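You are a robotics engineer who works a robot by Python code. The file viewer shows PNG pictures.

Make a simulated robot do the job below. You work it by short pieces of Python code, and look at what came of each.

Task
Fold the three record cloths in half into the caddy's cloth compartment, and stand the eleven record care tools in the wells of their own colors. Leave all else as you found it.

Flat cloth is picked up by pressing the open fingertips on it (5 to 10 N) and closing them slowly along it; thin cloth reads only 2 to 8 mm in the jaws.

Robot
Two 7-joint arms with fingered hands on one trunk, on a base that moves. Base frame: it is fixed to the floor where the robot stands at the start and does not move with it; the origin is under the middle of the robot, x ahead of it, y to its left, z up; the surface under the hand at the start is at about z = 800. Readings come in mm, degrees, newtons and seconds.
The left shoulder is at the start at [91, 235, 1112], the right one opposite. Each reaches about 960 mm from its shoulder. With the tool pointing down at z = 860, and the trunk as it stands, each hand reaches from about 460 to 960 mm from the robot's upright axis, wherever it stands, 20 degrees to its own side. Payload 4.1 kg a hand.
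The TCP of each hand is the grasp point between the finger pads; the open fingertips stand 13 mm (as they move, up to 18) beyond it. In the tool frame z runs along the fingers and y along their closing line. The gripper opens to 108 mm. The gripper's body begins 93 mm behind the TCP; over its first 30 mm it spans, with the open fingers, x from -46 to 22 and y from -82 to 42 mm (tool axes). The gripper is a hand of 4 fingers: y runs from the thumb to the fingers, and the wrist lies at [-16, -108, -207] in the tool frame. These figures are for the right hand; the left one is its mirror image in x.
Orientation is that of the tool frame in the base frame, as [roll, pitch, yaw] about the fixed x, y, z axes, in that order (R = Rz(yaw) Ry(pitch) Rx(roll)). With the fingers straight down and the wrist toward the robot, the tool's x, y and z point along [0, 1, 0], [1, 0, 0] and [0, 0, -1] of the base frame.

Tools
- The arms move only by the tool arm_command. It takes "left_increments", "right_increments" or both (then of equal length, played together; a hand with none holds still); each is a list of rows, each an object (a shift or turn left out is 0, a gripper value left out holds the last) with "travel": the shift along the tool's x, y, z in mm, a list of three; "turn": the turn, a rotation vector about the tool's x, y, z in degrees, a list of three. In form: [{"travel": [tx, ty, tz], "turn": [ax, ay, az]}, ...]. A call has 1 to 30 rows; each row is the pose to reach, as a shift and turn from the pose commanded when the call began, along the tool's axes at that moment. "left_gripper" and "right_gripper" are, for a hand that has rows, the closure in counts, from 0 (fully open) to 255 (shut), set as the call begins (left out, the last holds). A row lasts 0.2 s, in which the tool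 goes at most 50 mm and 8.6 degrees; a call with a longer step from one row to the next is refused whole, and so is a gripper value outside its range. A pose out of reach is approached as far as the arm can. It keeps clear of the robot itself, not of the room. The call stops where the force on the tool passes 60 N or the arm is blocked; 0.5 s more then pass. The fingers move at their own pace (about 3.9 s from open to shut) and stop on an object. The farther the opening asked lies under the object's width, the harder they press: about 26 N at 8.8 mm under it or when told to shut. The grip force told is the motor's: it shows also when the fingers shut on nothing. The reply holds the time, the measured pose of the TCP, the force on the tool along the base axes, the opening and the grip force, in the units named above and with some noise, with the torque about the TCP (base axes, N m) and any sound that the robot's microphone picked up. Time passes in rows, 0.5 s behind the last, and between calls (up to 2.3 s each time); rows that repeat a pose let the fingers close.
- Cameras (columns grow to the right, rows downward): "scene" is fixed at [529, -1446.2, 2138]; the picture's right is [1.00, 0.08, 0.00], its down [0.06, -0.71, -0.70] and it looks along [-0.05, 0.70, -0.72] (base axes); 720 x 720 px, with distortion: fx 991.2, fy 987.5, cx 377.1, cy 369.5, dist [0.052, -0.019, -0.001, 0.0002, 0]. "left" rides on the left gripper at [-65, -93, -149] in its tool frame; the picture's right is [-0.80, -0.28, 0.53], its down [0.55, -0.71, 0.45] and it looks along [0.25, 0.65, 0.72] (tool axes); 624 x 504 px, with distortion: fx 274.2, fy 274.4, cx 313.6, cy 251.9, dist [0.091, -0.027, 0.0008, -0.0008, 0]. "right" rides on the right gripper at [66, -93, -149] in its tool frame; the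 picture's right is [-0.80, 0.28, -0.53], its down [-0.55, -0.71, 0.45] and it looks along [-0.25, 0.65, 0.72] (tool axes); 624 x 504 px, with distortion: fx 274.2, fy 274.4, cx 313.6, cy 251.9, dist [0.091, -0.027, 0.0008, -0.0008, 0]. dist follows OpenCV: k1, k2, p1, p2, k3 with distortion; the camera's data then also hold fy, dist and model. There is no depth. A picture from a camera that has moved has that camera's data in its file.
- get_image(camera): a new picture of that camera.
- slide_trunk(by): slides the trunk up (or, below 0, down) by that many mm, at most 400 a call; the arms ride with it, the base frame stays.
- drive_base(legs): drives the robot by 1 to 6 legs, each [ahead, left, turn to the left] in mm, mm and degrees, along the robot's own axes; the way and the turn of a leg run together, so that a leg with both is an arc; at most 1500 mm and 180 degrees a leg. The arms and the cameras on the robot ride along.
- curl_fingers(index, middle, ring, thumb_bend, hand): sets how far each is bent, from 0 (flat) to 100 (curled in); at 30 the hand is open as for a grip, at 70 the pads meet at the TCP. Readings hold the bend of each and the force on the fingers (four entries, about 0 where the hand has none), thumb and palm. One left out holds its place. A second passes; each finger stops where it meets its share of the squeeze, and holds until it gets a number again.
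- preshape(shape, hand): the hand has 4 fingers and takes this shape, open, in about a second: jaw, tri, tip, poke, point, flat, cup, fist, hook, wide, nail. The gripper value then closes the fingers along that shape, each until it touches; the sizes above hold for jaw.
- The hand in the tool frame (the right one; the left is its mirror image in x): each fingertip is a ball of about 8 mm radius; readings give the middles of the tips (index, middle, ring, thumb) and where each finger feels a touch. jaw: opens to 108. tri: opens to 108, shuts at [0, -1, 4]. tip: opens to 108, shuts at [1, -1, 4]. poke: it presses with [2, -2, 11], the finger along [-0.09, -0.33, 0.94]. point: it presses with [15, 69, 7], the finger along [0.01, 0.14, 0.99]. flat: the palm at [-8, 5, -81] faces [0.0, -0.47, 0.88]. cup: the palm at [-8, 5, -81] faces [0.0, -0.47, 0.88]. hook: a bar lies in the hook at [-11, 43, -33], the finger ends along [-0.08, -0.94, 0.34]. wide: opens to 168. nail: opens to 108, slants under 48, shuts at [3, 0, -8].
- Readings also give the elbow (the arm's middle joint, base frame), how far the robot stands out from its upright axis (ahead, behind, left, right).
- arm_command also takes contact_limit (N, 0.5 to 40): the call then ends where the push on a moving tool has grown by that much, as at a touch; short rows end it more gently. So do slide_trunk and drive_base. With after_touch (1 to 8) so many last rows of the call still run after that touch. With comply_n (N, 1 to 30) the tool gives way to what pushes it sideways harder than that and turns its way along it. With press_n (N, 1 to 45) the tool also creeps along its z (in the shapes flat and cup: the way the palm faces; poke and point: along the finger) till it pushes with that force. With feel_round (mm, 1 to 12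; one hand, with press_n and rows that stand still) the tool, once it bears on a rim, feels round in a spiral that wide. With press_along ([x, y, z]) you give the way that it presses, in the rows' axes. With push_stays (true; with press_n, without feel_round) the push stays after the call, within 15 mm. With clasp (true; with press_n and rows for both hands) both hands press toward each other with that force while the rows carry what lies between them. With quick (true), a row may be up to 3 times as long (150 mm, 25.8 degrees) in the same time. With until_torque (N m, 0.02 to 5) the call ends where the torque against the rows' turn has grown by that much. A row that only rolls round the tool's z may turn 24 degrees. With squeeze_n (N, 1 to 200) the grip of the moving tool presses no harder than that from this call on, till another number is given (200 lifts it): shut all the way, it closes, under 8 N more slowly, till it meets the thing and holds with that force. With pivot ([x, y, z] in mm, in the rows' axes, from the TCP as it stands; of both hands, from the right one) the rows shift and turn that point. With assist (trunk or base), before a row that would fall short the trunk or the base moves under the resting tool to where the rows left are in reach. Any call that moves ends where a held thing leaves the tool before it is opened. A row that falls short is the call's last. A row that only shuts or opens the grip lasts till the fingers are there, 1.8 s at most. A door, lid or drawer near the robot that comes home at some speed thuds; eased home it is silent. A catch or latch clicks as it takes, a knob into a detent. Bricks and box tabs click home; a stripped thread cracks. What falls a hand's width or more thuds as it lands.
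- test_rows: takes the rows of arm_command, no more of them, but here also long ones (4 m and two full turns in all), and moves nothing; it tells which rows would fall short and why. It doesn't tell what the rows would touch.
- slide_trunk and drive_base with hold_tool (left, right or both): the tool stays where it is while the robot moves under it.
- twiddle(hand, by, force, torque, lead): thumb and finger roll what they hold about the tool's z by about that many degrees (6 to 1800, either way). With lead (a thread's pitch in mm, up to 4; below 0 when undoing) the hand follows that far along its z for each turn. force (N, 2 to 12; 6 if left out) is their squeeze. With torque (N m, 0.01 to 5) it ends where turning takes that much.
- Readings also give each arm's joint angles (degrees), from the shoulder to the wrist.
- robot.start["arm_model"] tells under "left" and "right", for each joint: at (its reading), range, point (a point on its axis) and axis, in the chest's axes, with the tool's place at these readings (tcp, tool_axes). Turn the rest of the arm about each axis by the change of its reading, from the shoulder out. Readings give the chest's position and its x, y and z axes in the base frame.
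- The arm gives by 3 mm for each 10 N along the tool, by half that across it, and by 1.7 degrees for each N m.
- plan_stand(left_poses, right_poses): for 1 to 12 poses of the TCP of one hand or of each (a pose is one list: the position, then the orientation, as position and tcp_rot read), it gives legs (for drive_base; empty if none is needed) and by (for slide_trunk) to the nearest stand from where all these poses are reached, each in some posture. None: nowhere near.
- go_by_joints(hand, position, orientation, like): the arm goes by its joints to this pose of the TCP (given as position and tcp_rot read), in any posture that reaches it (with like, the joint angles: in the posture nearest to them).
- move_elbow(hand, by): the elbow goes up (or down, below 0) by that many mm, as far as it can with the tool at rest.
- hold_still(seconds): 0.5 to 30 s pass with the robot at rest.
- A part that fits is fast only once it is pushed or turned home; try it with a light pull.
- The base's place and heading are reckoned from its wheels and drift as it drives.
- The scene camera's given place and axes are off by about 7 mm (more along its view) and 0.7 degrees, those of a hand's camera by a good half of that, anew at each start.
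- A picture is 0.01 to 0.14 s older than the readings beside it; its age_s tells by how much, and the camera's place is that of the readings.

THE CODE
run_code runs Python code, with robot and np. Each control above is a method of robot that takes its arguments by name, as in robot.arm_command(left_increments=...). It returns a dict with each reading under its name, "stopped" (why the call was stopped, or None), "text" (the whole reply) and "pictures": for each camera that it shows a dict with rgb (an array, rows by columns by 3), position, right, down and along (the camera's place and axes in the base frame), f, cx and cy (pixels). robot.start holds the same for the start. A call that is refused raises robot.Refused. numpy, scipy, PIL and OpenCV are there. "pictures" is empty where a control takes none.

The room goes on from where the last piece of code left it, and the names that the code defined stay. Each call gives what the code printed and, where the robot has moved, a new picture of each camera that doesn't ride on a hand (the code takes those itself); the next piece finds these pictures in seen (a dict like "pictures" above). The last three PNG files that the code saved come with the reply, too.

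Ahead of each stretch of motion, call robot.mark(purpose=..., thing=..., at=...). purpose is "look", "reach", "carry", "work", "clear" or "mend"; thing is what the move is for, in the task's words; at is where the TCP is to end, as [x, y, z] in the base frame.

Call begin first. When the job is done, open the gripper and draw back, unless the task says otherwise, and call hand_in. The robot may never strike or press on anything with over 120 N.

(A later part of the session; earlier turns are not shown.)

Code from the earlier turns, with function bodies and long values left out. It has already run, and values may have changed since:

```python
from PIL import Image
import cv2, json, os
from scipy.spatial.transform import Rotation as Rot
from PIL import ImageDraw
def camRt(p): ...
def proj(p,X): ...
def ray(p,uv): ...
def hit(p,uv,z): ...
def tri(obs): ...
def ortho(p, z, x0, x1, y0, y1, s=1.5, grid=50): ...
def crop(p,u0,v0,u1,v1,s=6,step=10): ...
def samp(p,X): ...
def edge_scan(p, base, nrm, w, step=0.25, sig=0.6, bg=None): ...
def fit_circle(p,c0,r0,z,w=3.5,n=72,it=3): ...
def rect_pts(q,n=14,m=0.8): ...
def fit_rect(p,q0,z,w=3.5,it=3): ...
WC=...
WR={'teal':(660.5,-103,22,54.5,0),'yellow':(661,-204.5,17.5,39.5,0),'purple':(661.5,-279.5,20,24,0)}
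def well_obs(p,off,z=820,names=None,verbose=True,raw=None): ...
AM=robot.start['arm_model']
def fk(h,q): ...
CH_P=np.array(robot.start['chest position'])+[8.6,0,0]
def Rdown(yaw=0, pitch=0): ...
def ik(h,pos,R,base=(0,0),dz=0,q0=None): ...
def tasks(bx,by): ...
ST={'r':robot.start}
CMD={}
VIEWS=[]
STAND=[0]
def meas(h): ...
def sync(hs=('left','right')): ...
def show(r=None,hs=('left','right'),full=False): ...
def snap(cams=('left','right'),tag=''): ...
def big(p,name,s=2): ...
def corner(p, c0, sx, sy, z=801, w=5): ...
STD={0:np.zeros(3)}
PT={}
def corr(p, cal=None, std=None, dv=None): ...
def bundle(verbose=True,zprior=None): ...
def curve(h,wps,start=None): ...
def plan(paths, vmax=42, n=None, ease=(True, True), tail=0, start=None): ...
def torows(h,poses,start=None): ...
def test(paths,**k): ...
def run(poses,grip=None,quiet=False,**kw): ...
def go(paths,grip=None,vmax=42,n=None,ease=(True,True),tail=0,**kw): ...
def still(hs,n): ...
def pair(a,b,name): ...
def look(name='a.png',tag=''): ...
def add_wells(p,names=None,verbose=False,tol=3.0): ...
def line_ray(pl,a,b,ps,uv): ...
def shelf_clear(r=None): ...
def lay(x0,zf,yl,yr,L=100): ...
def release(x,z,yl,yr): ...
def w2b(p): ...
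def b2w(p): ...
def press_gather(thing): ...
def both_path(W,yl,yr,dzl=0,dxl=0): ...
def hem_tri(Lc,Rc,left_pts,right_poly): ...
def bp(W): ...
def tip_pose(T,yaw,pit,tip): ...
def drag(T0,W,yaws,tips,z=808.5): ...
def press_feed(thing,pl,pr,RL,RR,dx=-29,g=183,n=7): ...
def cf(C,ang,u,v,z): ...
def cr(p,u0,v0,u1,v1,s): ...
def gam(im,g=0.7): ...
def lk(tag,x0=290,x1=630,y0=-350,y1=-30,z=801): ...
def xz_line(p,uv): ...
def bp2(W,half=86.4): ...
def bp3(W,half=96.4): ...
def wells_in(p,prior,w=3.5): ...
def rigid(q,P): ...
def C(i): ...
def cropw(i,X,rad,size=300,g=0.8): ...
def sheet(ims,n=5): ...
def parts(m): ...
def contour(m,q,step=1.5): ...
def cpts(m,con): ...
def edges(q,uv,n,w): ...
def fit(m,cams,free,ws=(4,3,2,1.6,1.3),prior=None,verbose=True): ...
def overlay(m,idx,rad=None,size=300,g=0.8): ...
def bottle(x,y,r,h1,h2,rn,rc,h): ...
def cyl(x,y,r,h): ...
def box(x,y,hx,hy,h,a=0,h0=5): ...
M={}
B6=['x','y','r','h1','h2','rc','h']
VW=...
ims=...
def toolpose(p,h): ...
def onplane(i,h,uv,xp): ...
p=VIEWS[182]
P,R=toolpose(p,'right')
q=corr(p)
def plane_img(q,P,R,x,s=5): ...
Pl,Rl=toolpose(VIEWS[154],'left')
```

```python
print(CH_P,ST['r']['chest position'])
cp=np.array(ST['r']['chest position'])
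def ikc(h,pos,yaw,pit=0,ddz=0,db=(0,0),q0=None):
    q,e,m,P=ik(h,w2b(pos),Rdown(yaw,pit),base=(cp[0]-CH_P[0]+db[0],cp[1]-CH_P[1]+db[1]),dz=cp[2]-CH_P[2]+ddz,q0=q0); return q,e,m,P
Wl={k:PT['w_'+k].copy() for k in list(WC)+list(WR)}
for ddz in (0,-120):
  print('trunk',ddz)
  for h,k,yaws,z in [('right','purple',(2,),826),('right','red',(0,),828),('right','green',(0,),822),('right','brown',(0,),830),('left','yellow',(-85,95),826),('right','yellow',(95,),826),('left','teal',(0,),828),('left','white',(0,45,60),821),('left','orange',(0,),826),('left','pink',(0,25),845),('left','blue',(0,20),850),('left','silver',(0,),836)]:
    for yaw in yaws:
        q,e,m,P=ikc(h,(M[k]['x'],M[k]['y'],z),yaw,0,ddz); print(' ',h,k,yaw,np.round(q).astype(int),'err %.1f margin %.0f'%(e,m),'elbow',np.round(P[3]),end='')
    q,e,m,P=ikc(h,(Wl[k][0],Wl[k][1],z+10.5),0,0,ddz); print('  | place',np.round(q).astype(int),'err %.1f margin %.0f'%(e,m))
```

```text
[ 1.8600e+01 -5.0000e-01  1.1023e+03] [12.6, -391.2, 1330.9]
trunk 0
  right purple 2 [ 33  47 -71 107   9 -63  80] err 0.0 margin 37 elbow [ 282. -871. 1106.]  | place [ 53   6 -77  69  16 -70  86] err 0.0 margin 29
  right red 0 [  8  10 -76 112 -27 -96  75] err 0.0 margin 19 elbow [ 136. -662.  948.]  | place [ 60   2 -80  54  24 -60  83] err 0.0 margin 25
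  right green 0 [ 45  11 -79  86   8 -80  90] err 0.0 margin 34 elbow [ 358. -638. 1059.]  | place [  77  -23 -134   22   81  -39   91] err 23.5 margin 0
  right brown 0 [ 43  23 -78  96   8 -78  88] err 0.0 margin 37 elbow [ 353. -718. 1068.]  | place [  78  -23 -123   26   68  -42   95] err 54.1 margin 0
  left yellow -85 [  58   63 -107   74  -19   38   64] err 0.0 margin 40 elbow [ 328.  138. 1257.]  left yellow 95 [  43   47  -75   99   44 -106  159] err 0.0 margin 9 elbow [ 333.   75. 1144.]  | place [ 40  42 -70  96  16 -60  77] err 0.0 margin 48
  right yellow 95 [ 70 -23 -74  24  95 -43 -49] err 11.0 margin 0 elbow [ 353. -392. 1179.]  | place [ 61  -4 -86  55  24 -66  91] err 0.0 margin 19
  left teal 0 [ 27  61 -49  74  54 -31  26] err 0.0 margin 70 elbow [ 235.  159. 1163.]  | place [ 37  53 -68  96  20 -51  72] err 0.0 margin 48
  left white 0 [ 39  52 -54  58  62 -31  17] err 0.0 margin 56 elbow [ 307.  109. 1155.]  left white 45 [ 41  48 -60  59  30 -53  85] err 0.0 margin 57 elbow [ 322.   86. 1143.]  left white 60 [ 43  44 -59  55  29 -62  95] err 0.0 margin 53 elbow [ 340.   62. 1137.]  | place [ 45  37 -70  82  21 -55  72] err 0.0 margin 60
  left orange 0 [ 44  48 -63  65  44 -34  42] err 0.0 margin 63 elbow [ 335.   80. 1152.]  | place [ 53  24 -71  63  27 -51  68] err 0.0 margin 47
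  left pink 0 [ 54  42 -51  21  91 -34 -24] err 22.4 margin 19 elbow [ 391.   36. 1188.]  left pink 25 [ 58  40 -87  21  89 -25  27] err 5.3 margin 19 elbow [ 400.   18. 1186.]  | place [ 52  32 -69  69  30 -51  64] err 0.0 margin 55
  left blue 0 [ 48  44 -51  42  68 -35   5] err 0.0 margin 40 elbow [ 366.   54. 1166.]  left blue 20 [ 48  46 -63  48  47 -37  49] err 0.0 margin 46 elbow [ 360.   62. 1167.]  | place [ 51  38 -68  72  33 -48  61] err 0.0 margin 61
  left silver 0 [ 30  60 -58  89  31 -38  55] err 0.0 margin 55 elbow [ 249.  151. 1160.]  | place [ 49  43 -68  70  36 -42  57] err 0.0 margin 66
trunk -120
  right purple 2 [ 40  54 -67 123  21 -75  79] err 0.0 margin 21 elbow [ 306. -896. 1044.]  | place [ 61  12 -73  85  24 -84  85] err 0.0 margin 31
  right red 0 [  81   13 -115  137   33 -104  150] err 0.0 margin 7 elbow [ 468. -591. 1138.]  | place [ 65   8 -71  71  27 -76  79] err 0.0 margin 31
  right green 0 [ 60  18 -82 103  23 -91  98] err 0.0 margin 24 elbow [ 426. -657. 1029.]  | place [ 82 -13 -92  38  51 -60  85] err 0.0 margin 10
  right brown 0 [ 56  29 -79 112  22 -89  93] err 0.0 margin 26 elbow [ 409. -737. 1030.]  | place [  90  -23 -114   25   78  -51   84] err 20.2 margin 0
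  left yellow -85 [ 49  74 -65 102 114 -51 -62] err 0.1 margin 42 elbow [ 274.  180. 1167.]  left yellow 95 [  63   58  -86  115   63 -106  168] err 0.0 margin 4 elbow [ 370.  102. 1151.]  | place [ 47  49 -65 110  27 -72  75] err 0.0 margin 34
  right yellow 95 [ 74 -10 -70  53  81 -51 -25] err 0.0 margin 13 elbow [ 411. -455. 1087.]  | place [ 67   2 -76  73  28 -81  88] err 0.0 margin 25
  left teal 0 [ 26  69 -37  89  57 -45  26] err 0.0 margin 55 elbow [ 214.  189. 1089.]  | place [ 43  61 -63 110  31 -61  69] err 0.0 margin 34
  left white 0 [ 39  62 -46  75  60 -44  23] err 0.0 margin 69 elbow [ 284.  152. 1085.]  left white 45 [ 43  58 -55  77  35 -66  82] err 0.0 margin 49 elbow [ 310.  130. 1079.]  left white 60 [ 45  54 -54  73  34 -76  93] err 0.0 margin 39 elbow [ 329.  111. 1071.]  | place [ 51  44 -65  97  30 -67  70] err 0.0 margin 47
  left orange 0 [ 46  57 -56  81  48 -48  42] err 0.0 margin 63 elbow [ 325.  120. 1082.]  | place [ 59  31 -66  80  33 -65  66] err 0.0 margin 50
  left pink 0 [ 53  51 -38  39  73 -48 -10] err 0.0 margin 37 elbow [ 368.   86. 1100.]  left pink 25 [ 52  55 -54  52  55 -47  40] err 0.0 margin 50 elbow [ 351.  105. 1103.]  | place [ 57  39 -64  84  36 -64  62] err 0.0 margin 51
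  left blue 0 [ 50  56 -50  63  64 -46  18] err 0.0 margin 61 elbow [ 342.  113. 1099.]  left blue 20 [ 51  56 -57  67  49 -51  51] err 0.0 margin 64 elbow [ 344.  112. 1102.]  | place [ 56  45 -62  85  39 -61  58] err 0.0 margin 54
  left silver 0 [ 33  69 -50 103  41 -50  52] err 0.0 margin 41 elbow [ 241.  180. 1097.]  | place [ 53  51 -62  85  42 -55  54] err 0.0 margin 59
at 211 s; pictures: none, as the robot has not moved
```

```python
def hand_pts(h,w,ring=None):
    sx=1 if h=='right' else -1; S=[]
    def chain(J,rs):
        for a,b,ra,rb in zip(J[:-1],J[1:],rs[:-1],rs[1:]):
            for u in np.linspace(0,1,6): S.append(np.r_[np.array(a)*(1-u)+np.array(b)*u,ra*(1-u)+rb*u])
    def fing(x,t,z,ex):
        dip=np.interp(t,[8,20,45,61],[22,33,54,59]); pip=np.interp(t,[8,20,45,61],[37,43.5,54,49])
        chain([(sx*x,t,z),(sx*x,dip+ex*0.45,-9+ex*0.3),(sx*x,pip+ex,-34+ex*0.3),(sx*x,30,-88)],[8,9,9.5,11])
    t=w/2+8; fing(9,t,4,0); fing(-10,t,4,10); fing(-28,t if ring is None else ring,0.5,6)
    xt=np.interp(t,[8,20,61],[1,-1,-7])
    chain([(sx*xt,-t,3),(sx*xt,np.interp(t,[8,20,45,61],[-19,-28,-45.6,-52]),-15),(sx*(xt-1),-38,-48),(sx*-8,-45,-90)],[8,9.5,12,24])
    for x in(-30,0):
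        for y in(-55,-20,18): S.append([sx*x,y,-112,24])
    S.append([sx*66,-93,-149,24])
    return np.array(S,float)
def prisms(skip=()):
    E=[]
    for k,m in M.items():
        if k in skip: continue
        if m['kind']=='box': E.append((k,'b',m['x'],m['y'],m['hx'],m['hy'],m['a'],m['z']+m['h']))
        else:
            g=lambda s: m[s] if isinstance(s,str) else s
            for ra,za,rb,zb in m['segs']:
                for u in((1,) if g(ra)==g(rb) else (0.25,0.6,1)): 
                    E.append((k,'c',m['x'],m['y'],g(ra)+(g(rb)-g(ra))*max(0,u-0.2),0,0,m['z']+g(za)+(g(zb)-g(za))*u))
    E+=[('caddy','b',724.5,-182,98.5,141,0.75,823),('nearwall','b',633,-475,3.2,151,0.75,840),('sidewall','b',726.5,-326.5,98.5,3.2,0.75,840),('comp','b',728,-475,97,149,0.75,838),('desk','b',1140,-400,300,500,0,812),('table','b',560,-200,290,440,0,800),('partition','b',900,-478,60,45,0,1060)]
    return E
def sd(E,X):
    D=[]
    for n,k,x,y,a,b,an,top in E:
        dx=X[:,0]-x; dy=X[:,1]-y
        if k=='c': dh=np.hypot(dx,dy)-a
        else:
            c,s=np.cos(np.radians(an)),np.sin(np.radians(an)); u=np.abs(c*dx+s*dy)-a; v=np.abs(-s*dx+c*dy)-b
            dh=np.hypot(np.maximum(u,0),np.maximum(v,0))+np.minimum(np.maximum(u,v),0)
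        dz=X[:,2]-top; D.append(np.hypot(np.maximum(dh,0),np.maximum(dz,0))+np.minimum(np.maximum(dh,dz),0))
    return np.array(D)
def clear_at(h,Pw,R,w,skip=(),top=2,ign=('table',)):
    S=hand_pts(h,w); X=np.array(Pw)+S[:,:3]@R.T; E=[e for e in prisms(skip) if e[0] not in ign]; D=(sd(E,X)-S[:,3]).min(1); o={}
    for e,d in zip(E,D): o[e[0]]=min(o.get(e[0],1e9),d)
    return sorted([(round(float(d),1),n) for n,d in o.items()])[:top]
HG=dict(green=19.5,white=17.5,orange=23.5,purple=23,yellow=23.5,teal=25,red=25,brown=26,blue=48,pink=42,silver=35)
WD=dict(green=29.4,white=38.4,orange=48.8,purple=35.6,yellow=21,teal=30.6,red=20.6,brown=24.8,blue=41.8,pink=36.2,silver=38)
for h,k,yaws,sk in [('left','green',(-90,-60,-30,0,20,35),()),('left','brown',(-100,-88,-75,-60,20,40),()),('right','brown',(45,60,90),()),('right','purple',(2.4,92.4),()),('left','yellow',(-85,),()),('left','teal',(0.4,),()),('left','white',(0,25,45,60,-40),('teal',)),('left','orange',(0,15),()),('left','pink',(0,20),('teal','white')),('left','blue',(0,15),('teal','white','pink','orange')),('left','silver',(0,),('teal','orange'))]:
    for yaw in yaws:
        P=(M[k]['x'],M[k]['y'],804+HG[k]); q,e,m,_=ikc(h,P,yaw)
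        print(h,k,yaw,clear_at(h,P,Rdown(yaw),WD[k]+14,skip=(k,)+sk),np.round(q).astype(int),'e %.0f m %.0f'%(e,m))
q,e,m,_=ikc('right',(659,-281,837),91); print(q.round(),e,m,clear_at('right',(659,-281,837.5),Rdown(91),43,skip=('purple',)))
```

```text
left green -90 [(11.6, 'brown'), (15.2, 'nearwall')] [ 41  37 -58  93  78 -55 -43] e 0 m 51
left green -60 [(-5.2, 'nearwall'), (-5.0, 'sidewall')] [ 55  46 -94 101  38 -26  32] e 0 m 43
left green -30 [(-4.4, 'nearwall'), (-3.9, 'sidewall')] [ 41  42 -79 104  16 -50  61] e 0 m 40
left green 0 [(-0.2, 'caddy'), (4.8, 'nearwall')] [ 37  34 -75 104   7 -73  85] e 0 m 40
left green 20 [(4.6, 'caddy'), (18.5, 'nearwall')] [ 37  29 -74 101   6 -88 100] e 0 m 27
left green 35 [(6.9, 'caddy'), (28.9, 'nearwall')] [ 40  26 -76  98  11 -97 114] e 0 m 18
left brown -100 [(14.0, 'nearwall'), (15.2, 'comp')] [ 47  27 -60  84  81 -60 -49] e 0 m 50
left brown -88 [(6.5, 'nearwall'), (7.7, 'comp')] [ 46  30 -65  89  73 -51 -32] e 0 m 53
left brown -75 [(-2.3, 'nearwall'), (-0.8, 'comp')] [ 53  35 -80  94  62 -37  -3] e 0 m 50
left brown -60 [(-9.5, 'nearwall'), (-8.3, 'comp')] [ 56  36 -90  97  38 -33  33] e 0 m 47
left brown 20 [(-5.0, 'nearwall'), (-3.3, 'comp')] [ 43  18 -77  93   9 -91 103] e 0 m 24
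left brown 40 [(-0.9, 'nearwall'), (0.6, 'comp')] [ 54  16 -87  89  26 -99 130] e 0 m 16
right brown 45 [(-11.9, 'nearwall'), (-10.7, 'comp')] [ 49  33 -84  98  25 -44  50] e 0 m 46
right brown 60 [(-10.1, 'nearwall'), (-8.9, 'comp')] [ 56  35 -90  96  38 -33  34] e 0 m 48
right brown 90 [(6.9, 'nearwall'), (8.1, 'comp')] [ 45  28 -62  88  73 -55 -35] e 0 m 51
right purple 2.4 [(-10.3, 'nearwall'), (-9.1, 'comp')] [ 33  47 -71 107   9 -63  80] e 0 m 37
right purple 92.4 [(13.7, 'nearwall'), (14.9, 'comp')] [ 36  44 -49  91  86 -63 -58] e 0 m 52
left yellow -85 [(29.2, 'caddy'), (80.3, 'silver')] [  58   64 -107   74  -20   38   64] e 0 m 40
left teal 0.4 [(8.2, 'white'), (48.8, 'pink')] [ 27  61 -49  75  53 -31  27] e 0 m 69
left white 0 [(-15.2, 'blue'), (15.1, 'pink')] [ 38  52 -53  58  61 -31  16] e 0 m 56
left white 25 [(1.1, 'pink'), (3.6, 'blue')] [ 39  52 -61  61  36 -39  65] e 0 m 59
left white 45 [(3.0, 'pink'), (18.3, 'blue')] [ 41  48 -60  59  30 -53  85] e 0 m 57
left white 60 [(10.8, 'pink'), (27.5, 'blue')] [ 43  44 -59  55  29 -62  95] e 0 m 53
left white -40 [(-22.8, 'blue'), (46.1, 'pink')] [ 50  40 -26  21  90 -58 -74] e 14 m 19
left orange 0 [(24.8, 'desk'), (25.5, 'silver')] [ 43  48 -63  65  44 -34  42] e 0 m 63
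left orange 15 [(28.3, 'desk'), (28.3, 'silver')] [ 44  47 -65  66  33 -42  66] e 0 m 64
left pink 0 [(57.5, 'blue'), (94.6, 'desk')] [ 54  42 -51  21  91 -34 -24] e 22 m 19
left pink 20 [(58.5, 'blue'), (105.6, 'desk')] [ 57  41 -79  21  90 -26  16] e 7 m 19
left blue 0 [(31.2, 'desk'), (97.5, 'silver')] [ 48  44 -51  43  68 -35   6] e 0 m 41
left blue 15 [(33.5, 'desk'), (91.7, 'silver')] [ 49  46 -63  49  52 -35  41] e 0 m 47
left silver 0 [(54.1, 'caddy'), (57.2, 'white')] [ 30  60 -57  89  31 -39  54] e 0 m 55
[ 58.   7. -58.  55.  80. -56. -48.] 0.03565198597189434 30.037574672107176 [(2.5, 'caddy'), (2.9, 'sidewall')]
at 211 s; pictures: none, as the robot has not moved
```

```python
def Rw2b(R): return Rot.from_euler('z',-STD[STAND[0]][2],degrees=True).as_matrix()@R
def Rb2w(R): return Rot.from_euler('z',STD[STAND[0]][2],degrees=True).as_matrix()@R
def WP(*L): return [(w2b(w[:3]),Rw2b(Rdown(w[3],w[4] if len(w)>4 else 0))) for w in L]
def cnt(w): return int(round(255*(1-w/108)))
def plan2(paths,vmax=42,ease=(True,True),nmin=0,stretch=True):
    ps={h:plan({h:p},vmax,None,ease)[h] for h,p in paths.items()}; n=max(nmin,max(len(p) for p in ps.values()))
    for h,p in paths.items():
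        if len(ps[h])<n: ps[h]=plan({h:p},vmax,n,ease)[h] if stretch else ps[h]+[ps[h][-1]]*(n-len(ps[h]))
    return ps
HOLD={}
def obj_pts(m):
    P=np.vstack(parts(m)); return P[::2] if m['kind']=='rev' else np.vstack([P,P[:8]-[0,0,m['h0']]]+[ (P[a]+(P[b]-P[a])*u-[0,0,m['h0']])[None] for a in range(8) for b in range(a) for u in(0.25,0.5,0.75)])
def check(ps,w,skip=(),arm=True):
    for h,P in ps.items():
        seq=[CMD[h]]+P; best={}; sk=tuple(skip)+((HOLD[h]['k'],) if h in HOLD else ()); ob={}
        for j in range(1,len(seq)):
            for u in(0.33,0.66,1):
                p=b2w(seq[j-1][0]*(1-u)+seq[j][0]*u); R=Rb2w(seq[j][1] if u>0.5 else seq[j-1][1])
                for d,n in clear_at(h,p,R,w[h],sk,3,ign=()):
                    if d<best.get(n,(1e9,))[0]: best[n]=(d,j)
                if h in HOLD:
                    E=[e for e in prisms(sk) if e[0]!='table']; D=sd(E,p+HOLD[h]['pts']@R.T).min(1)
                    for e,d in zip(E,D):
                        if d<ob.get(e[0],(1e9,))[0]: ob[e[0]]=(round(float(d),1),j)
        print(h,len(P),'rows; hand',sorted(best.items(),key=lambda t:t[1])[:4],'held',sorted(ob.items(),key=lambda t:t[1])[:3])
        if arm:
            q=np.array(ST['r'][h+'_joint angles']); mm=1e9; sh=1e9; cp=np.array(ST['r']['chest position'])
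            for p,R in P:
                q,e,m,J=ik(h,p,R,base=(cp[0]-CH_P[0],cp[1]-CH_P[1]),dz=cp[2]-CH_P[2],q0=q); mm=min(mm,m-e*5)
                seg=np.linspace(J[3],J[5],20)+[8,0,0]; sh=min(sh,np.linalg.norm(seg-np.clip(seg,[619,-1200,1158],[830,-628,1220]),axis=1).min())
            print('   joints end',np.round(q).astype(int),'margin %.0f shelf %.0f'%(mm,sh))
    t=robot.test_rows(**{h+'_increments':torows(h,P) for h,P in ps.items()}); print('  ',t['text'].split('\n')[0][:300]); return 'every row is in reach' in t['text']
sync()
g=M['green']; pu=M['purple']
paths={'left':WP((612,-340,895,7),(578,-307,862,18),(g['x'],g['y'],842,20),(g['x'],g['y'],804+HG['green'],20)),
       'right':WP((612,-575,892,22),(586,-581,876,62),(pu['x'],pu['y'],856,91),(pu['x'],pu['y'],804+HG['purple'],92.4))}
ps=plan2(paths); ok=check(ps,{'left':45,'right':52})
```

```text
left 16 rows; hand [('caddy', (4.1, 16)), ('green', (7.9, 15)), ('table', (11.5, 16)), ('nearwall', (18.6, 15))] held []
   joints end [ 53  34 -94 103  17 -84 118] margin 29 shelf 287
right 16 rows; hand [('purple', (8.2, 16)), ('nearwall', (13.7, 16)), ('comp', (14.9, 16))] held []
   joints end [ 41  47 -58  91  92 -56 -57] margin 34 shelf 88
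   every row is in reach
at 211 s; pictures: scene
```

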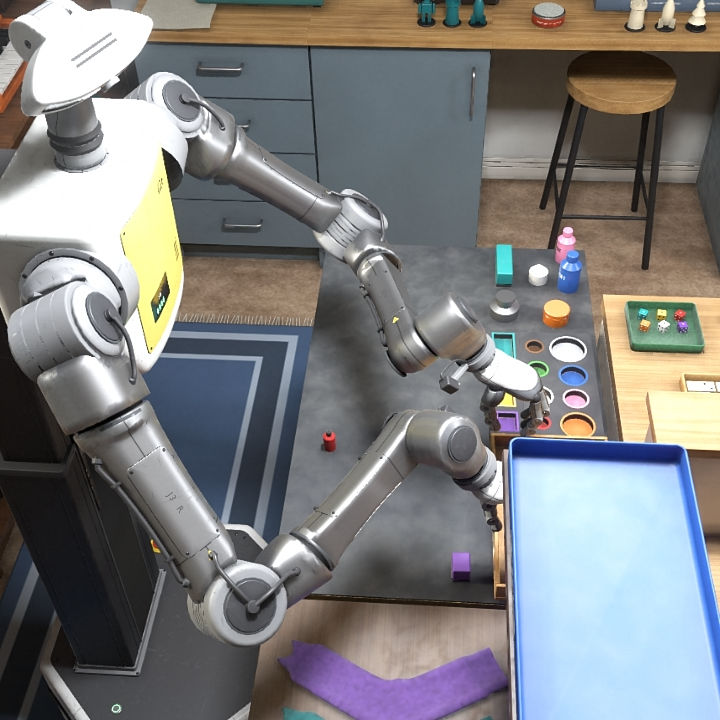

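```python
robot.mark(purpose='reach',thing='green and purple record care tools',at=list(ps['left'][-1][0]))
r=run(ps,grip={'left':cnt(45),'right':cnt(52)}); print(shelf_clear())
v=look('a.png','pickGP')
sheet(overlay(M['green'],[v['left']['i'],v['scene']['i'],v['right']['i']],size=400)+overlay(M['purple'],[v['right']['i'],v['scene']['i'],v['left']['i']],size=400),3).save('b.png')
```

```text
err left [-0.7 -1.   0. ] [-0.2  0.2  0.1]
  err right [ 0.5 -0.  -0.6] [0.1 0.2 0. ]
t 214.3 stopped: None
  left [574.8, -303.6, 823.5] [-179.7, 0.1, 110.0] F [-0.5, -1.3, 0.6] w 42.1 gf 0.1 ff [0.0, 0.0, 0.1, 0.0, 0.0, 0.0] q [28, 24, -63, 100, -2, -89, 90]
  right [581.5, -580.4, 826.4] [179.9, -0.2, -177.7] F [-0.9, 0.2, 2.5] w 49.4 gf 0.1 ff [0.0, 0.1, 0.0, 0.0, 0.0, 0.0] q [42, 49, -61, 92, 93, -53, -57]
   > left joints allow a turn about the tool's z of: [90.0, -60.0]
   > right joints allow a turn about the tool's z of: [150.0, -150.0]
120
at 214 s; pictures: scene, a.png, b.png
```

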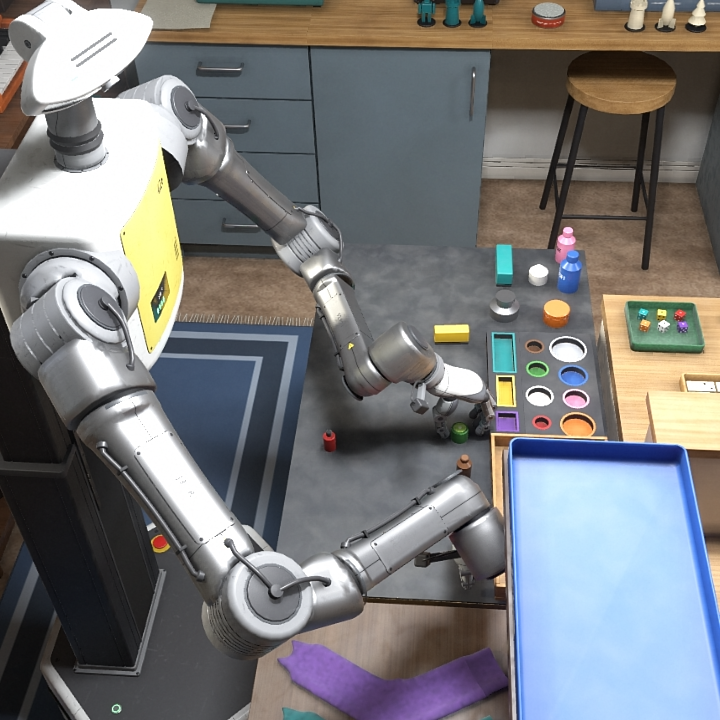

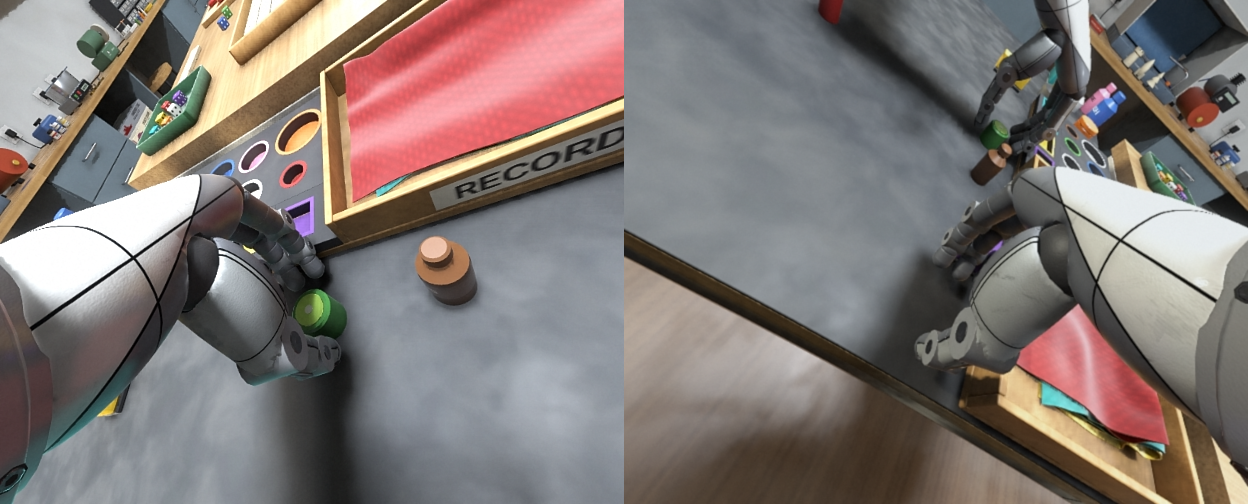

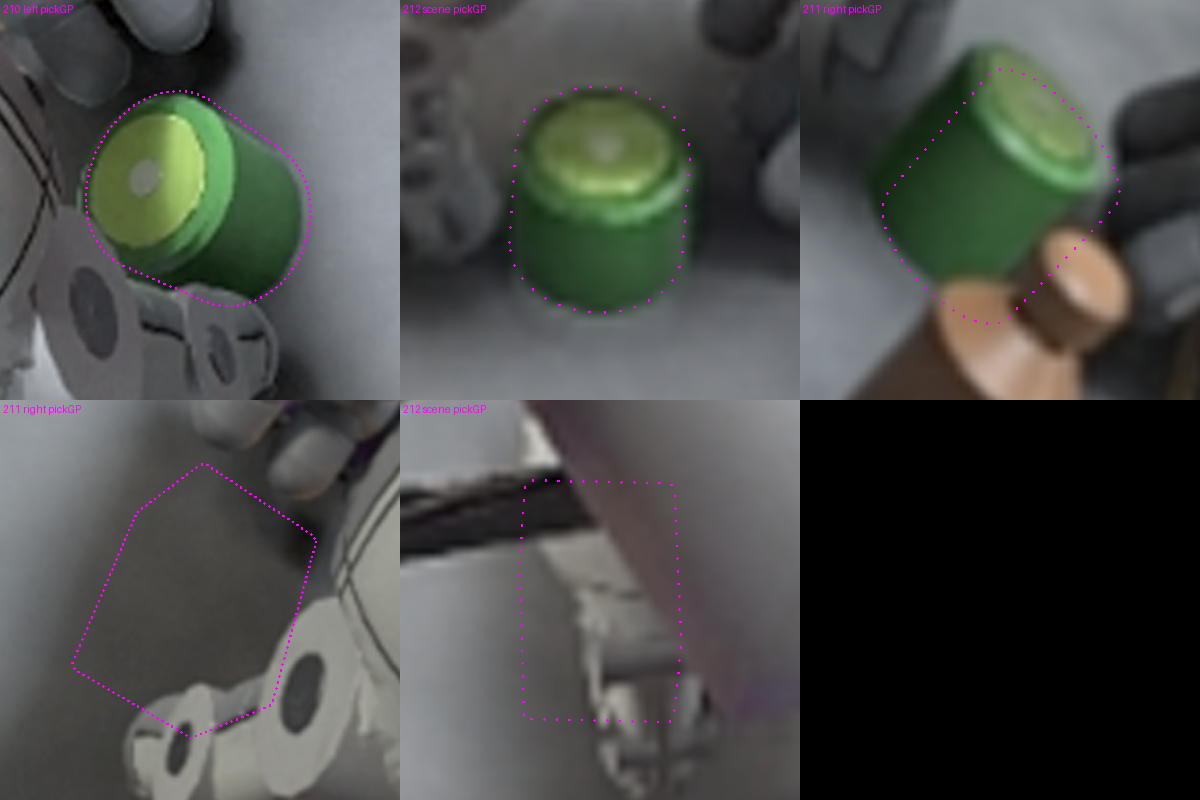

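```python
print(ST['r']['text'])
gam(cr(v['right'],290,180,430,340,7),0.6).save('a.png')
gam(cr(v['scene'],410,440,530,620,6),0.6).save('b.png')
q=C(v['right']['i'])
for uv in [(372,246),(358,275),(365,258)]: print(uv,[np.round(hit(q,uv,z),1).tolist() for z in(800,815,830)])
print(ps['right'][-6:])
```

```text
time: 214.3
left_position: [574.8, -303.6, 823.5]
left_tcp_rot: [-179.7, 0.1, 110.0]
left_ft_force: [-0.5, -1.3, 0.6]
left_moment: [0.21, 0.05, 0.13]
left_grip_width: 42.1
left_grip_force: 0.1
left_shape: jaw
left_bend: [54.0, 53.0, 54.0, 54.0]
left_finger forces: [0.0, 0.0, 0.1, 0.0, 0.0, 0.0]
left_fingertips: [[-9.0, 30.1, 3.8], [10.1, 30.3, 4.0], [28.9, 30.0, -0.1], [3.1, -29.7, 3.3]]
left_joint angles: [28.4, 23.5, -63.3, 99.7, -1.7, -89.1, 89.5]
left_elbow: [276.0, -41.0, 1017.0]
right_position: [581.5, -580.4, 826.4]
right_tcp_rot: [179.9, -0.2, -177.7]
right_ft_force: [-0.9, 0.2, 2.5]
right_moment: [-0.22, -0.25, 0.07]
right_grip_width: 49.4
right_grip_force: 0.1
right_shape: jaw
right_bend: [51.0, 51.0, 51.0, 52.0]
right_finger forces: [0.0, 0.1, 0.0, 0.0, 0.0, 0.0]
right_fingertips: [[9.9, 34.3, 4.7], [-10.1, 33.2, 4.6], [-28.2, 33.6, 0.6], [-2.2, -34.2, 3.0]]
right_joint angles: [42.2, 48.7, -61.2, 92.3, 92.9, -52.8, -56.9]
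right_elbow: [327.0, -868.0, 1152.0]
left joints allow a turn about the tool's z of: [90.0, -60.0]
right joints allow a turn about the tool's z of: [150.0, -150.0]
trunk travel left (down, up): [-833.0, 107.0]
robot x, y, heading: [1.4, -393.3, 0.1]
stands out: [650.0, 290.0, 420.0, 560.0]
chest position: [12.6, -391.6, 1331.6]
chest axes: [[1.0, 0.0013, -0.0086], [-0.0013, 1.0, 0.0007], [0.0086, -0.0006, 1.0]]
(372, 246) [[628.5, -465.5, 800.0], [619.2, -484.0, 815.0], [609.8, -502.5, 830.0]]
(358, 275) [[622.0, -512.0, 800.0], [613.2, -526.5, 815.0], [604.4, -540.9, 830.0]]
(365, 258) [[624.3, -487.2, 800.0], [615.3, -503.8, 815.0], [606.3, -520.4, 830.0]]
[(array([ 583.49495234, -579.89599167,  872.62917389]), array([[-9.43465946e-01,  3.31469469e-01, -3.50137814e-07],
       [ 3.31469469e-01,  9.43465946e-01, -2.13072095e-07],
       [ 2.59716210e-07, -3.17086261e-07, -1.00000000e+00]])), (array([ 582.26298436, -580.12900698,  869.6512057 ]), array([[-9.80332064e-01,  1.97355121e-01,  8.59396362e-07],
       [ 1.97355121e-01,  9.80332064e-01,  7.49493723e-07],
       [-6.94577386e-07,  9.04359001e-07, -1.00000000e+00]])), (array([ 581.3885456 , -580.29221313,  865.09387845]), array([[-9.97119517e-01,  7.58463546e-02,  7.98184164e-07],
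       [ 7.58463546e-02,  9.97119517e-01,  7.65637182e-07],
       [-7.37814219e-07,  8.23971136e-07, -1.00000000e+00]])), (array([ 581.01010298, -580.36215199,  858.12051974]), array([[-9.99992006e-01, -3.99848489e-03,  1.03621585e-07],
       [-3.99848489e-03,  9.99992006e-01,  1.05931850e-07],
       [-1.04044323e-07,  1.05516673e-07, -1.00000000e+00]])), (array([ 580.99517679, -580.36489417,  842.40379144]), array([[-9.99500240e-01, -3.16112460e-02, -1.20339959e-07],
       [-3.16112460e-02,  9.99500240e-01, -1.25979612e-07],
       [ 1.24262191e-07, -1.22112557e-07, -1.00000000e+00]])), (array([ 580.99517679, -580.36489417,  827.        ]), array([[-9.99197464e-01, -4.00553219e-02,  6.53749063e-20],
       [-4.00553219e-02,  9.99197464e-01, -1.67780923e-19],
       [-9.99954820e-20, -2.03755623e-19, -1.00000000e+00]]))]
at 214 s; pictures: a.png, b.png
```

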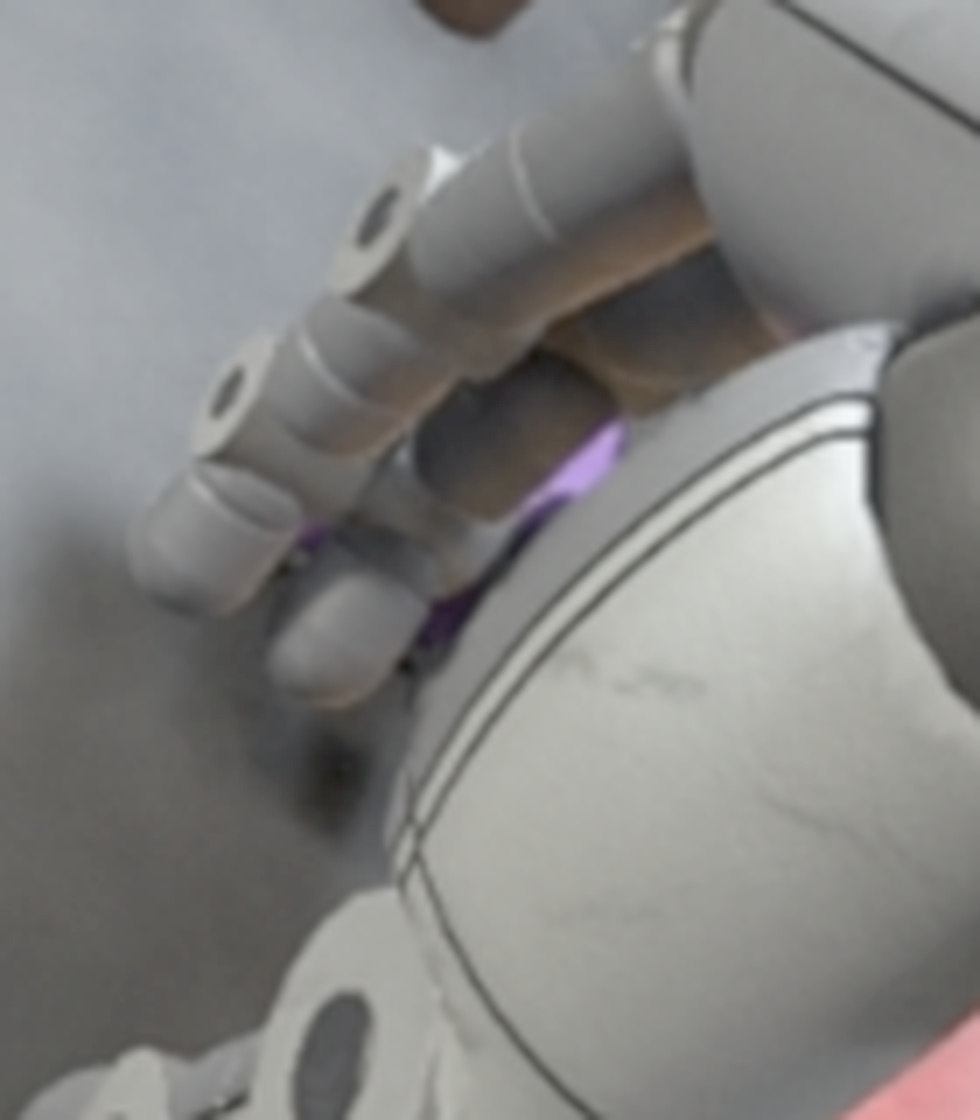

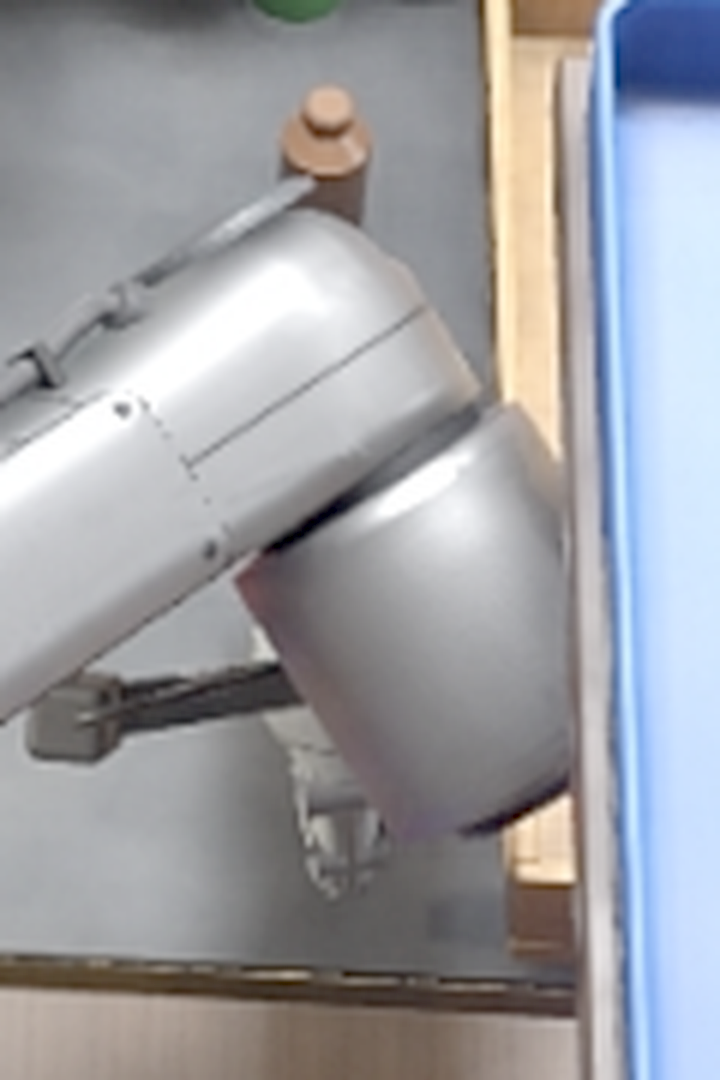

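```python
a=VIEWS[209]['rgb'].astype(float); b=v['scene']['rgb'].astype(float)
d=np.abs(a-b).max(-1); Image.fromarray(np.clip(d*3,0,255).astype(np.uint8)).resize((1080,1080)).save('a.png')
o=wells_in(v['scene'],PT); print({k:np.round(c[:2]-PT['w_'+k][:2],1).tolist() for k,c in o.items()})
q=np.array(VIEWS[208]['state']['right_joint angles']); qs=q.copy(); qe=np.array(ST['r']['right_joint angles']); cp=np.array(ST['r']['chest position'])
for j,(p,R) in enumerate(ps['right']):
    q2,e,m,J=ik('right',p,R,base=(cp[0]-CH_P[0],cp[1]-CH_P[1]),dz=cp[2]-CH_P[2],q0=q); print(j+1,np.round(p),np.round(q2).astype(int),np.round((q2-q)/0.2).astype(int),np.round(J[5])); q=q2
gam(cr(v['right'],330,290,624,504,5),0.7).save('b.png')
```

```text
{'brown': [0.0, -0.2], 'green': [0.0, -0.1], 'white': [0.1, -0.1], 'red': [-0.1, 0.2], 'silver': [0.0, -0.1], 'blue': [-0.1, 0.2], 'pink': [0.1, 0.1], 'orange': [-0.0, 0.3], 'teal': [0.0, -0.9], 'yellow': [0.1, -0.1], 'purple': [-0.3, 0.4]}
1 [ 643. -568.  912.] [ 29  35 -45 106  17 -76  53] [ 2  7 -5 -2 11 12 -9] [ 536. -591. 1119.]
2 [ 631. -570.  904.] [ 28  37 -46 108  19 -72  49] [ -6  13  -5   8  12  20 -19] [ 527. -603. 1111.]
3 [ 619. -572.  897.] [ 27  40 -47 109  22 -67  44] [ -5  14  -5   7  17  23 -26] [ 519. -618. 1104.]
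4 [ 610. -574.  891.] [ 27  43 -48 110  26 -63  38] [ -1  13  -5   4  20  22 -29] [ 517. -631. 1099.]
5 [ 604. -575.  888.] [ 28  45 -49 110  31 -58  32] [  3  12  -6   2  24  21 -31] [ 518. -642. 1095.]
6 [ 598. -576.  885.] [ 29  47 -51 110  37 -55  25] [  5  12  -7   0  27  19 -34] [ 521. -653. 1092.]
7 [ 594. -578.  883.] [ 30  50 -52 110  43 -51  18] [  7  11  -8  -1  31  17 -38] [ 525. -663. 1090.]
8 [ 590. -579.  881.] [ 32  51 -54 110  50 -48   9] [  9   9  -9  -3  34  14 -42] [ 532. -671. 1088.]
9 [ 587. -579.  879.] [ 34  53 -56 108  57 -46   0] [ 10   6  -8  -5  38  10 -47] [ 540. -678. 1086.]
10 [ 585. -580.  875.] [ 36  53 -57 107  65 -46 -10] [ 11   3  -7  -8  40   4 -52] [ 550. -683. 1082.]
11 [ 583. -580.  873.] [ 38  53 -58 105  74 -47 -23] [ 10   0  -3 -11  44  -5 -61] [ 563. -687. 1080.]
12 [ 582. -580.  870.] [ 40  52 -58 102  82 -50 -35] [  9  -4   1 -15  41 -15 -62] [ 577. -689. 1077.]
13 [ 581. -580.  865.] [ 41  51 -57  99  88 -53 -45] [  6  -6   1 -16  29 -17 -51] [ 589. -689. 1072.]
14 [ 581. -580.  858.] [ 42  50 -57  96  91 -56 -52] [  3  -6   0 -13  15 -12 -33] [ 598. -689. 1065.]
15 [ 581. -580.  842.] [ 41  48 -58  93  92 -56 -55] [ -2  -7  -2 -13   3  -2 -18] [ 601. -688. 1049.]
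16 [ 581. -580.  827.] [ 41  47 -58  91  92 -56 -57] [ -3  -7  -2 -11   0   1 -11] [ 602. -688. 1034.]
at 214 s; pictures: a.png, b.png
```

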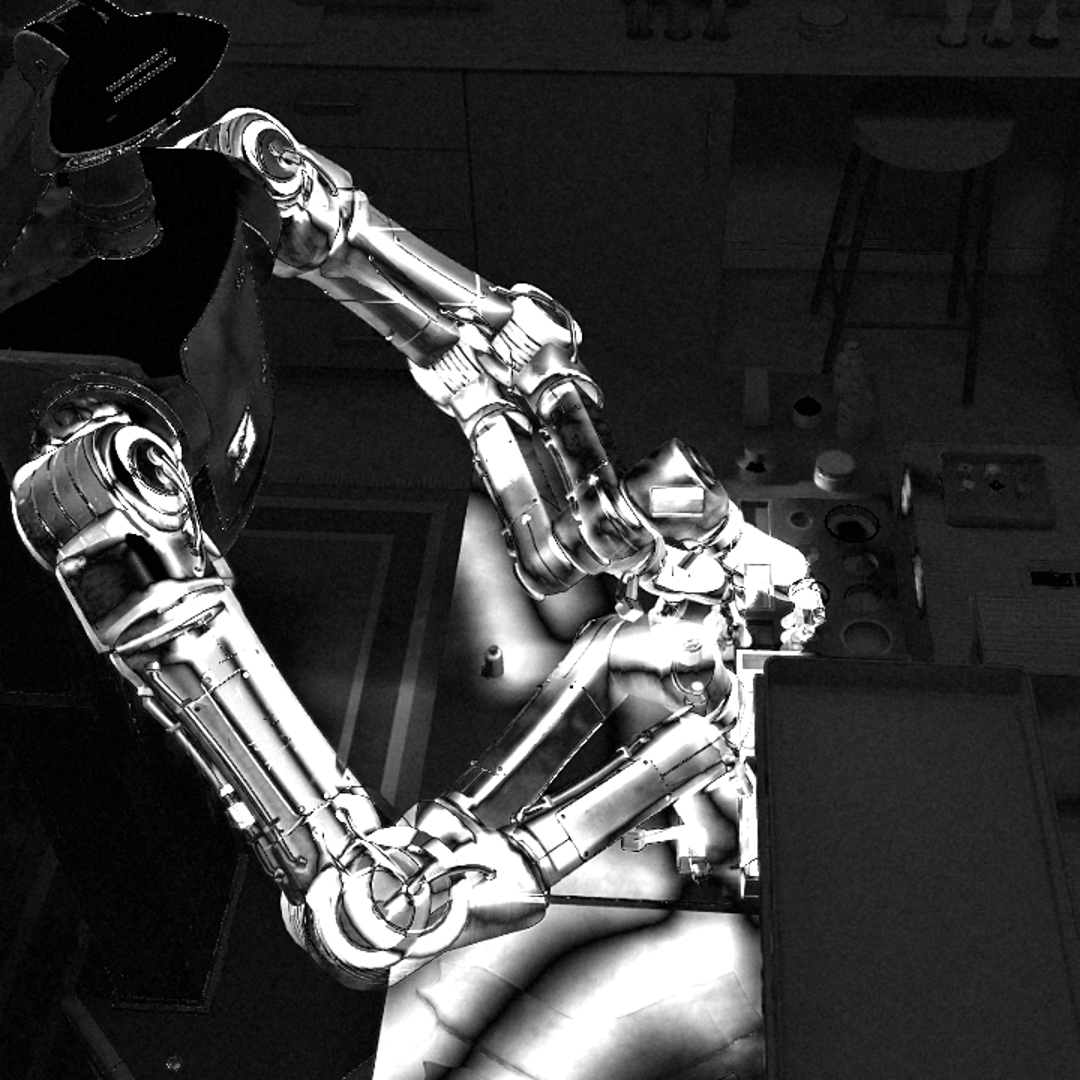

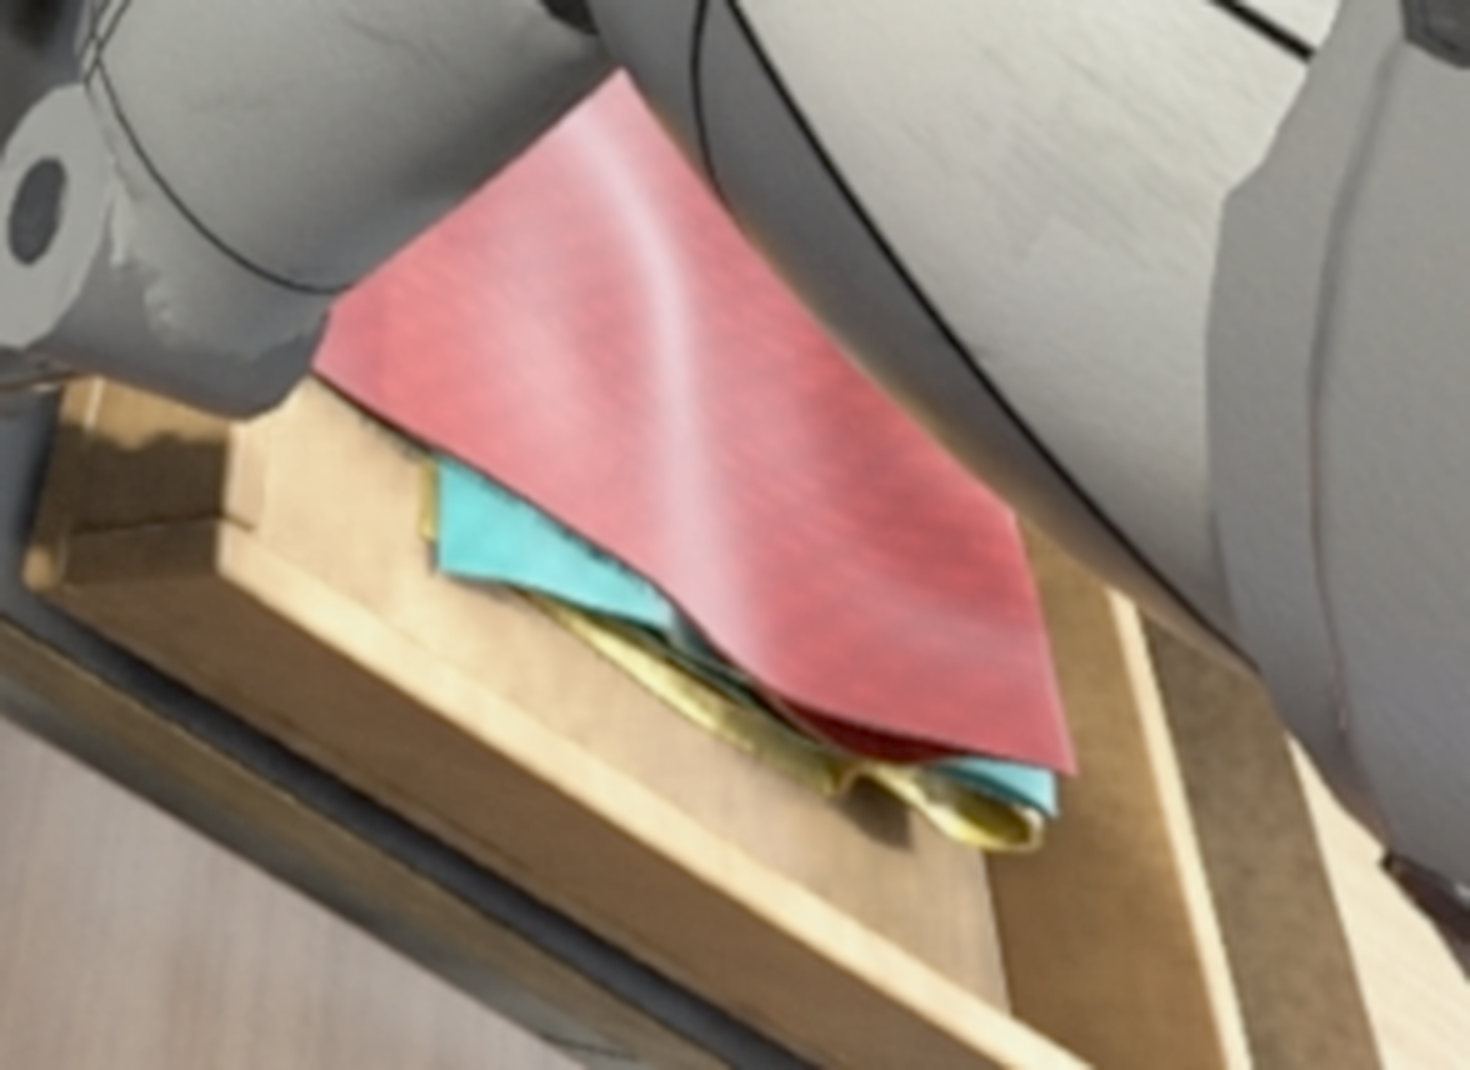

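```python
sync()
robot.mark(purpose='mend',thing='purple record care tool',at=list(w2b([592,-512,864])))
ps=plan2({'right':WP((582,-583,852,92.4),(584,-570,864,92.4),(592,-512,864,92.4))},vmax=24,nmin=7)
ps['left']=[CMD['left']]*len(ps['right'])
r=run(ps,grip={'left':cnt(29.4-16)},squeeze_n=12); show(hs=('left',),full=True); print(shelf_clear())
v=look('a.png','gripG')
M['purple'].update(x=603,y=-497)
sheet(overlay(M['green'],[v['left']['i'],v['scene']['i']],size=400)+overlay(M['purple'],[v['right']['i'],v['left']['i']],rad=60,size=400),4).save('b.png')
```

```text
err right [-0.4  0.3  0.2] [ 0.  -0.1  0. ]
  err left [0.1 0.2 0.4] [0. 0. 0.]
t 216.2 stopped: None
  right [590.9, -510.3, 864.2] [-180.0, 0.1, -177.7] F [0.2, -1.7, 2.2] w 49.4 gf 0.0 ff [0.0, 0.0, 0.0, 0.1, 0.0, 0.1] q [46, 44, -62, 96, 87, -54, -45]
  left [574.9, -303.4, 823.9] [-179.7, 0.1, 110.0] F [-0.7, -1.4, 1.0] w 22.4 gf 12.1 ff [5.9, 4.9, 0.0, 0.1, 10.7, 0.0] q [28, 24, -63, 100, -2, -89, 90]
   > left_touch: [[-7.2, 14.8, 4.9], [6.7, 16.0, 5.2], -, [1.6, -13.3, 3.3]]
   > left joints allow a turn about the tool's z of: [90.0, -60.0]
   > right joints allow a turn about the tool's z of: [140.0, -150.0]
t 216.2 stopped: None
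  left [574.9, -303.4, 823.9] [-179.7, 0.1, 110.0] F [-0.7, -1.4, 1.0] w 22.4 gf 12.1 ff [5.9, 4.9, 0.0, 0.1, 10.7, 0.0] q [28, 24, -63, 100, -2, -89, 90]
    tips [[-8.8, 18.8, 5.5], [8.9, 21.1, 4.7], [26.7, 14.5, 0.6], [1.3, -18.7, 2.4]] M [0.22, -0.02, 0.14]
   > left_touch: [[-7.2, 14.8, 4.9], [6.7, 16.0, 5.2], -, [1.6, -13.3, 3.3]]
   > left joints allow a turn about the tool's z of: [90.0, -60.0]
   > right joints allow a turn about the tool's z of: [140.0, -150.0]
84
at 216 s; pictures: scene, a.png, b.png
```

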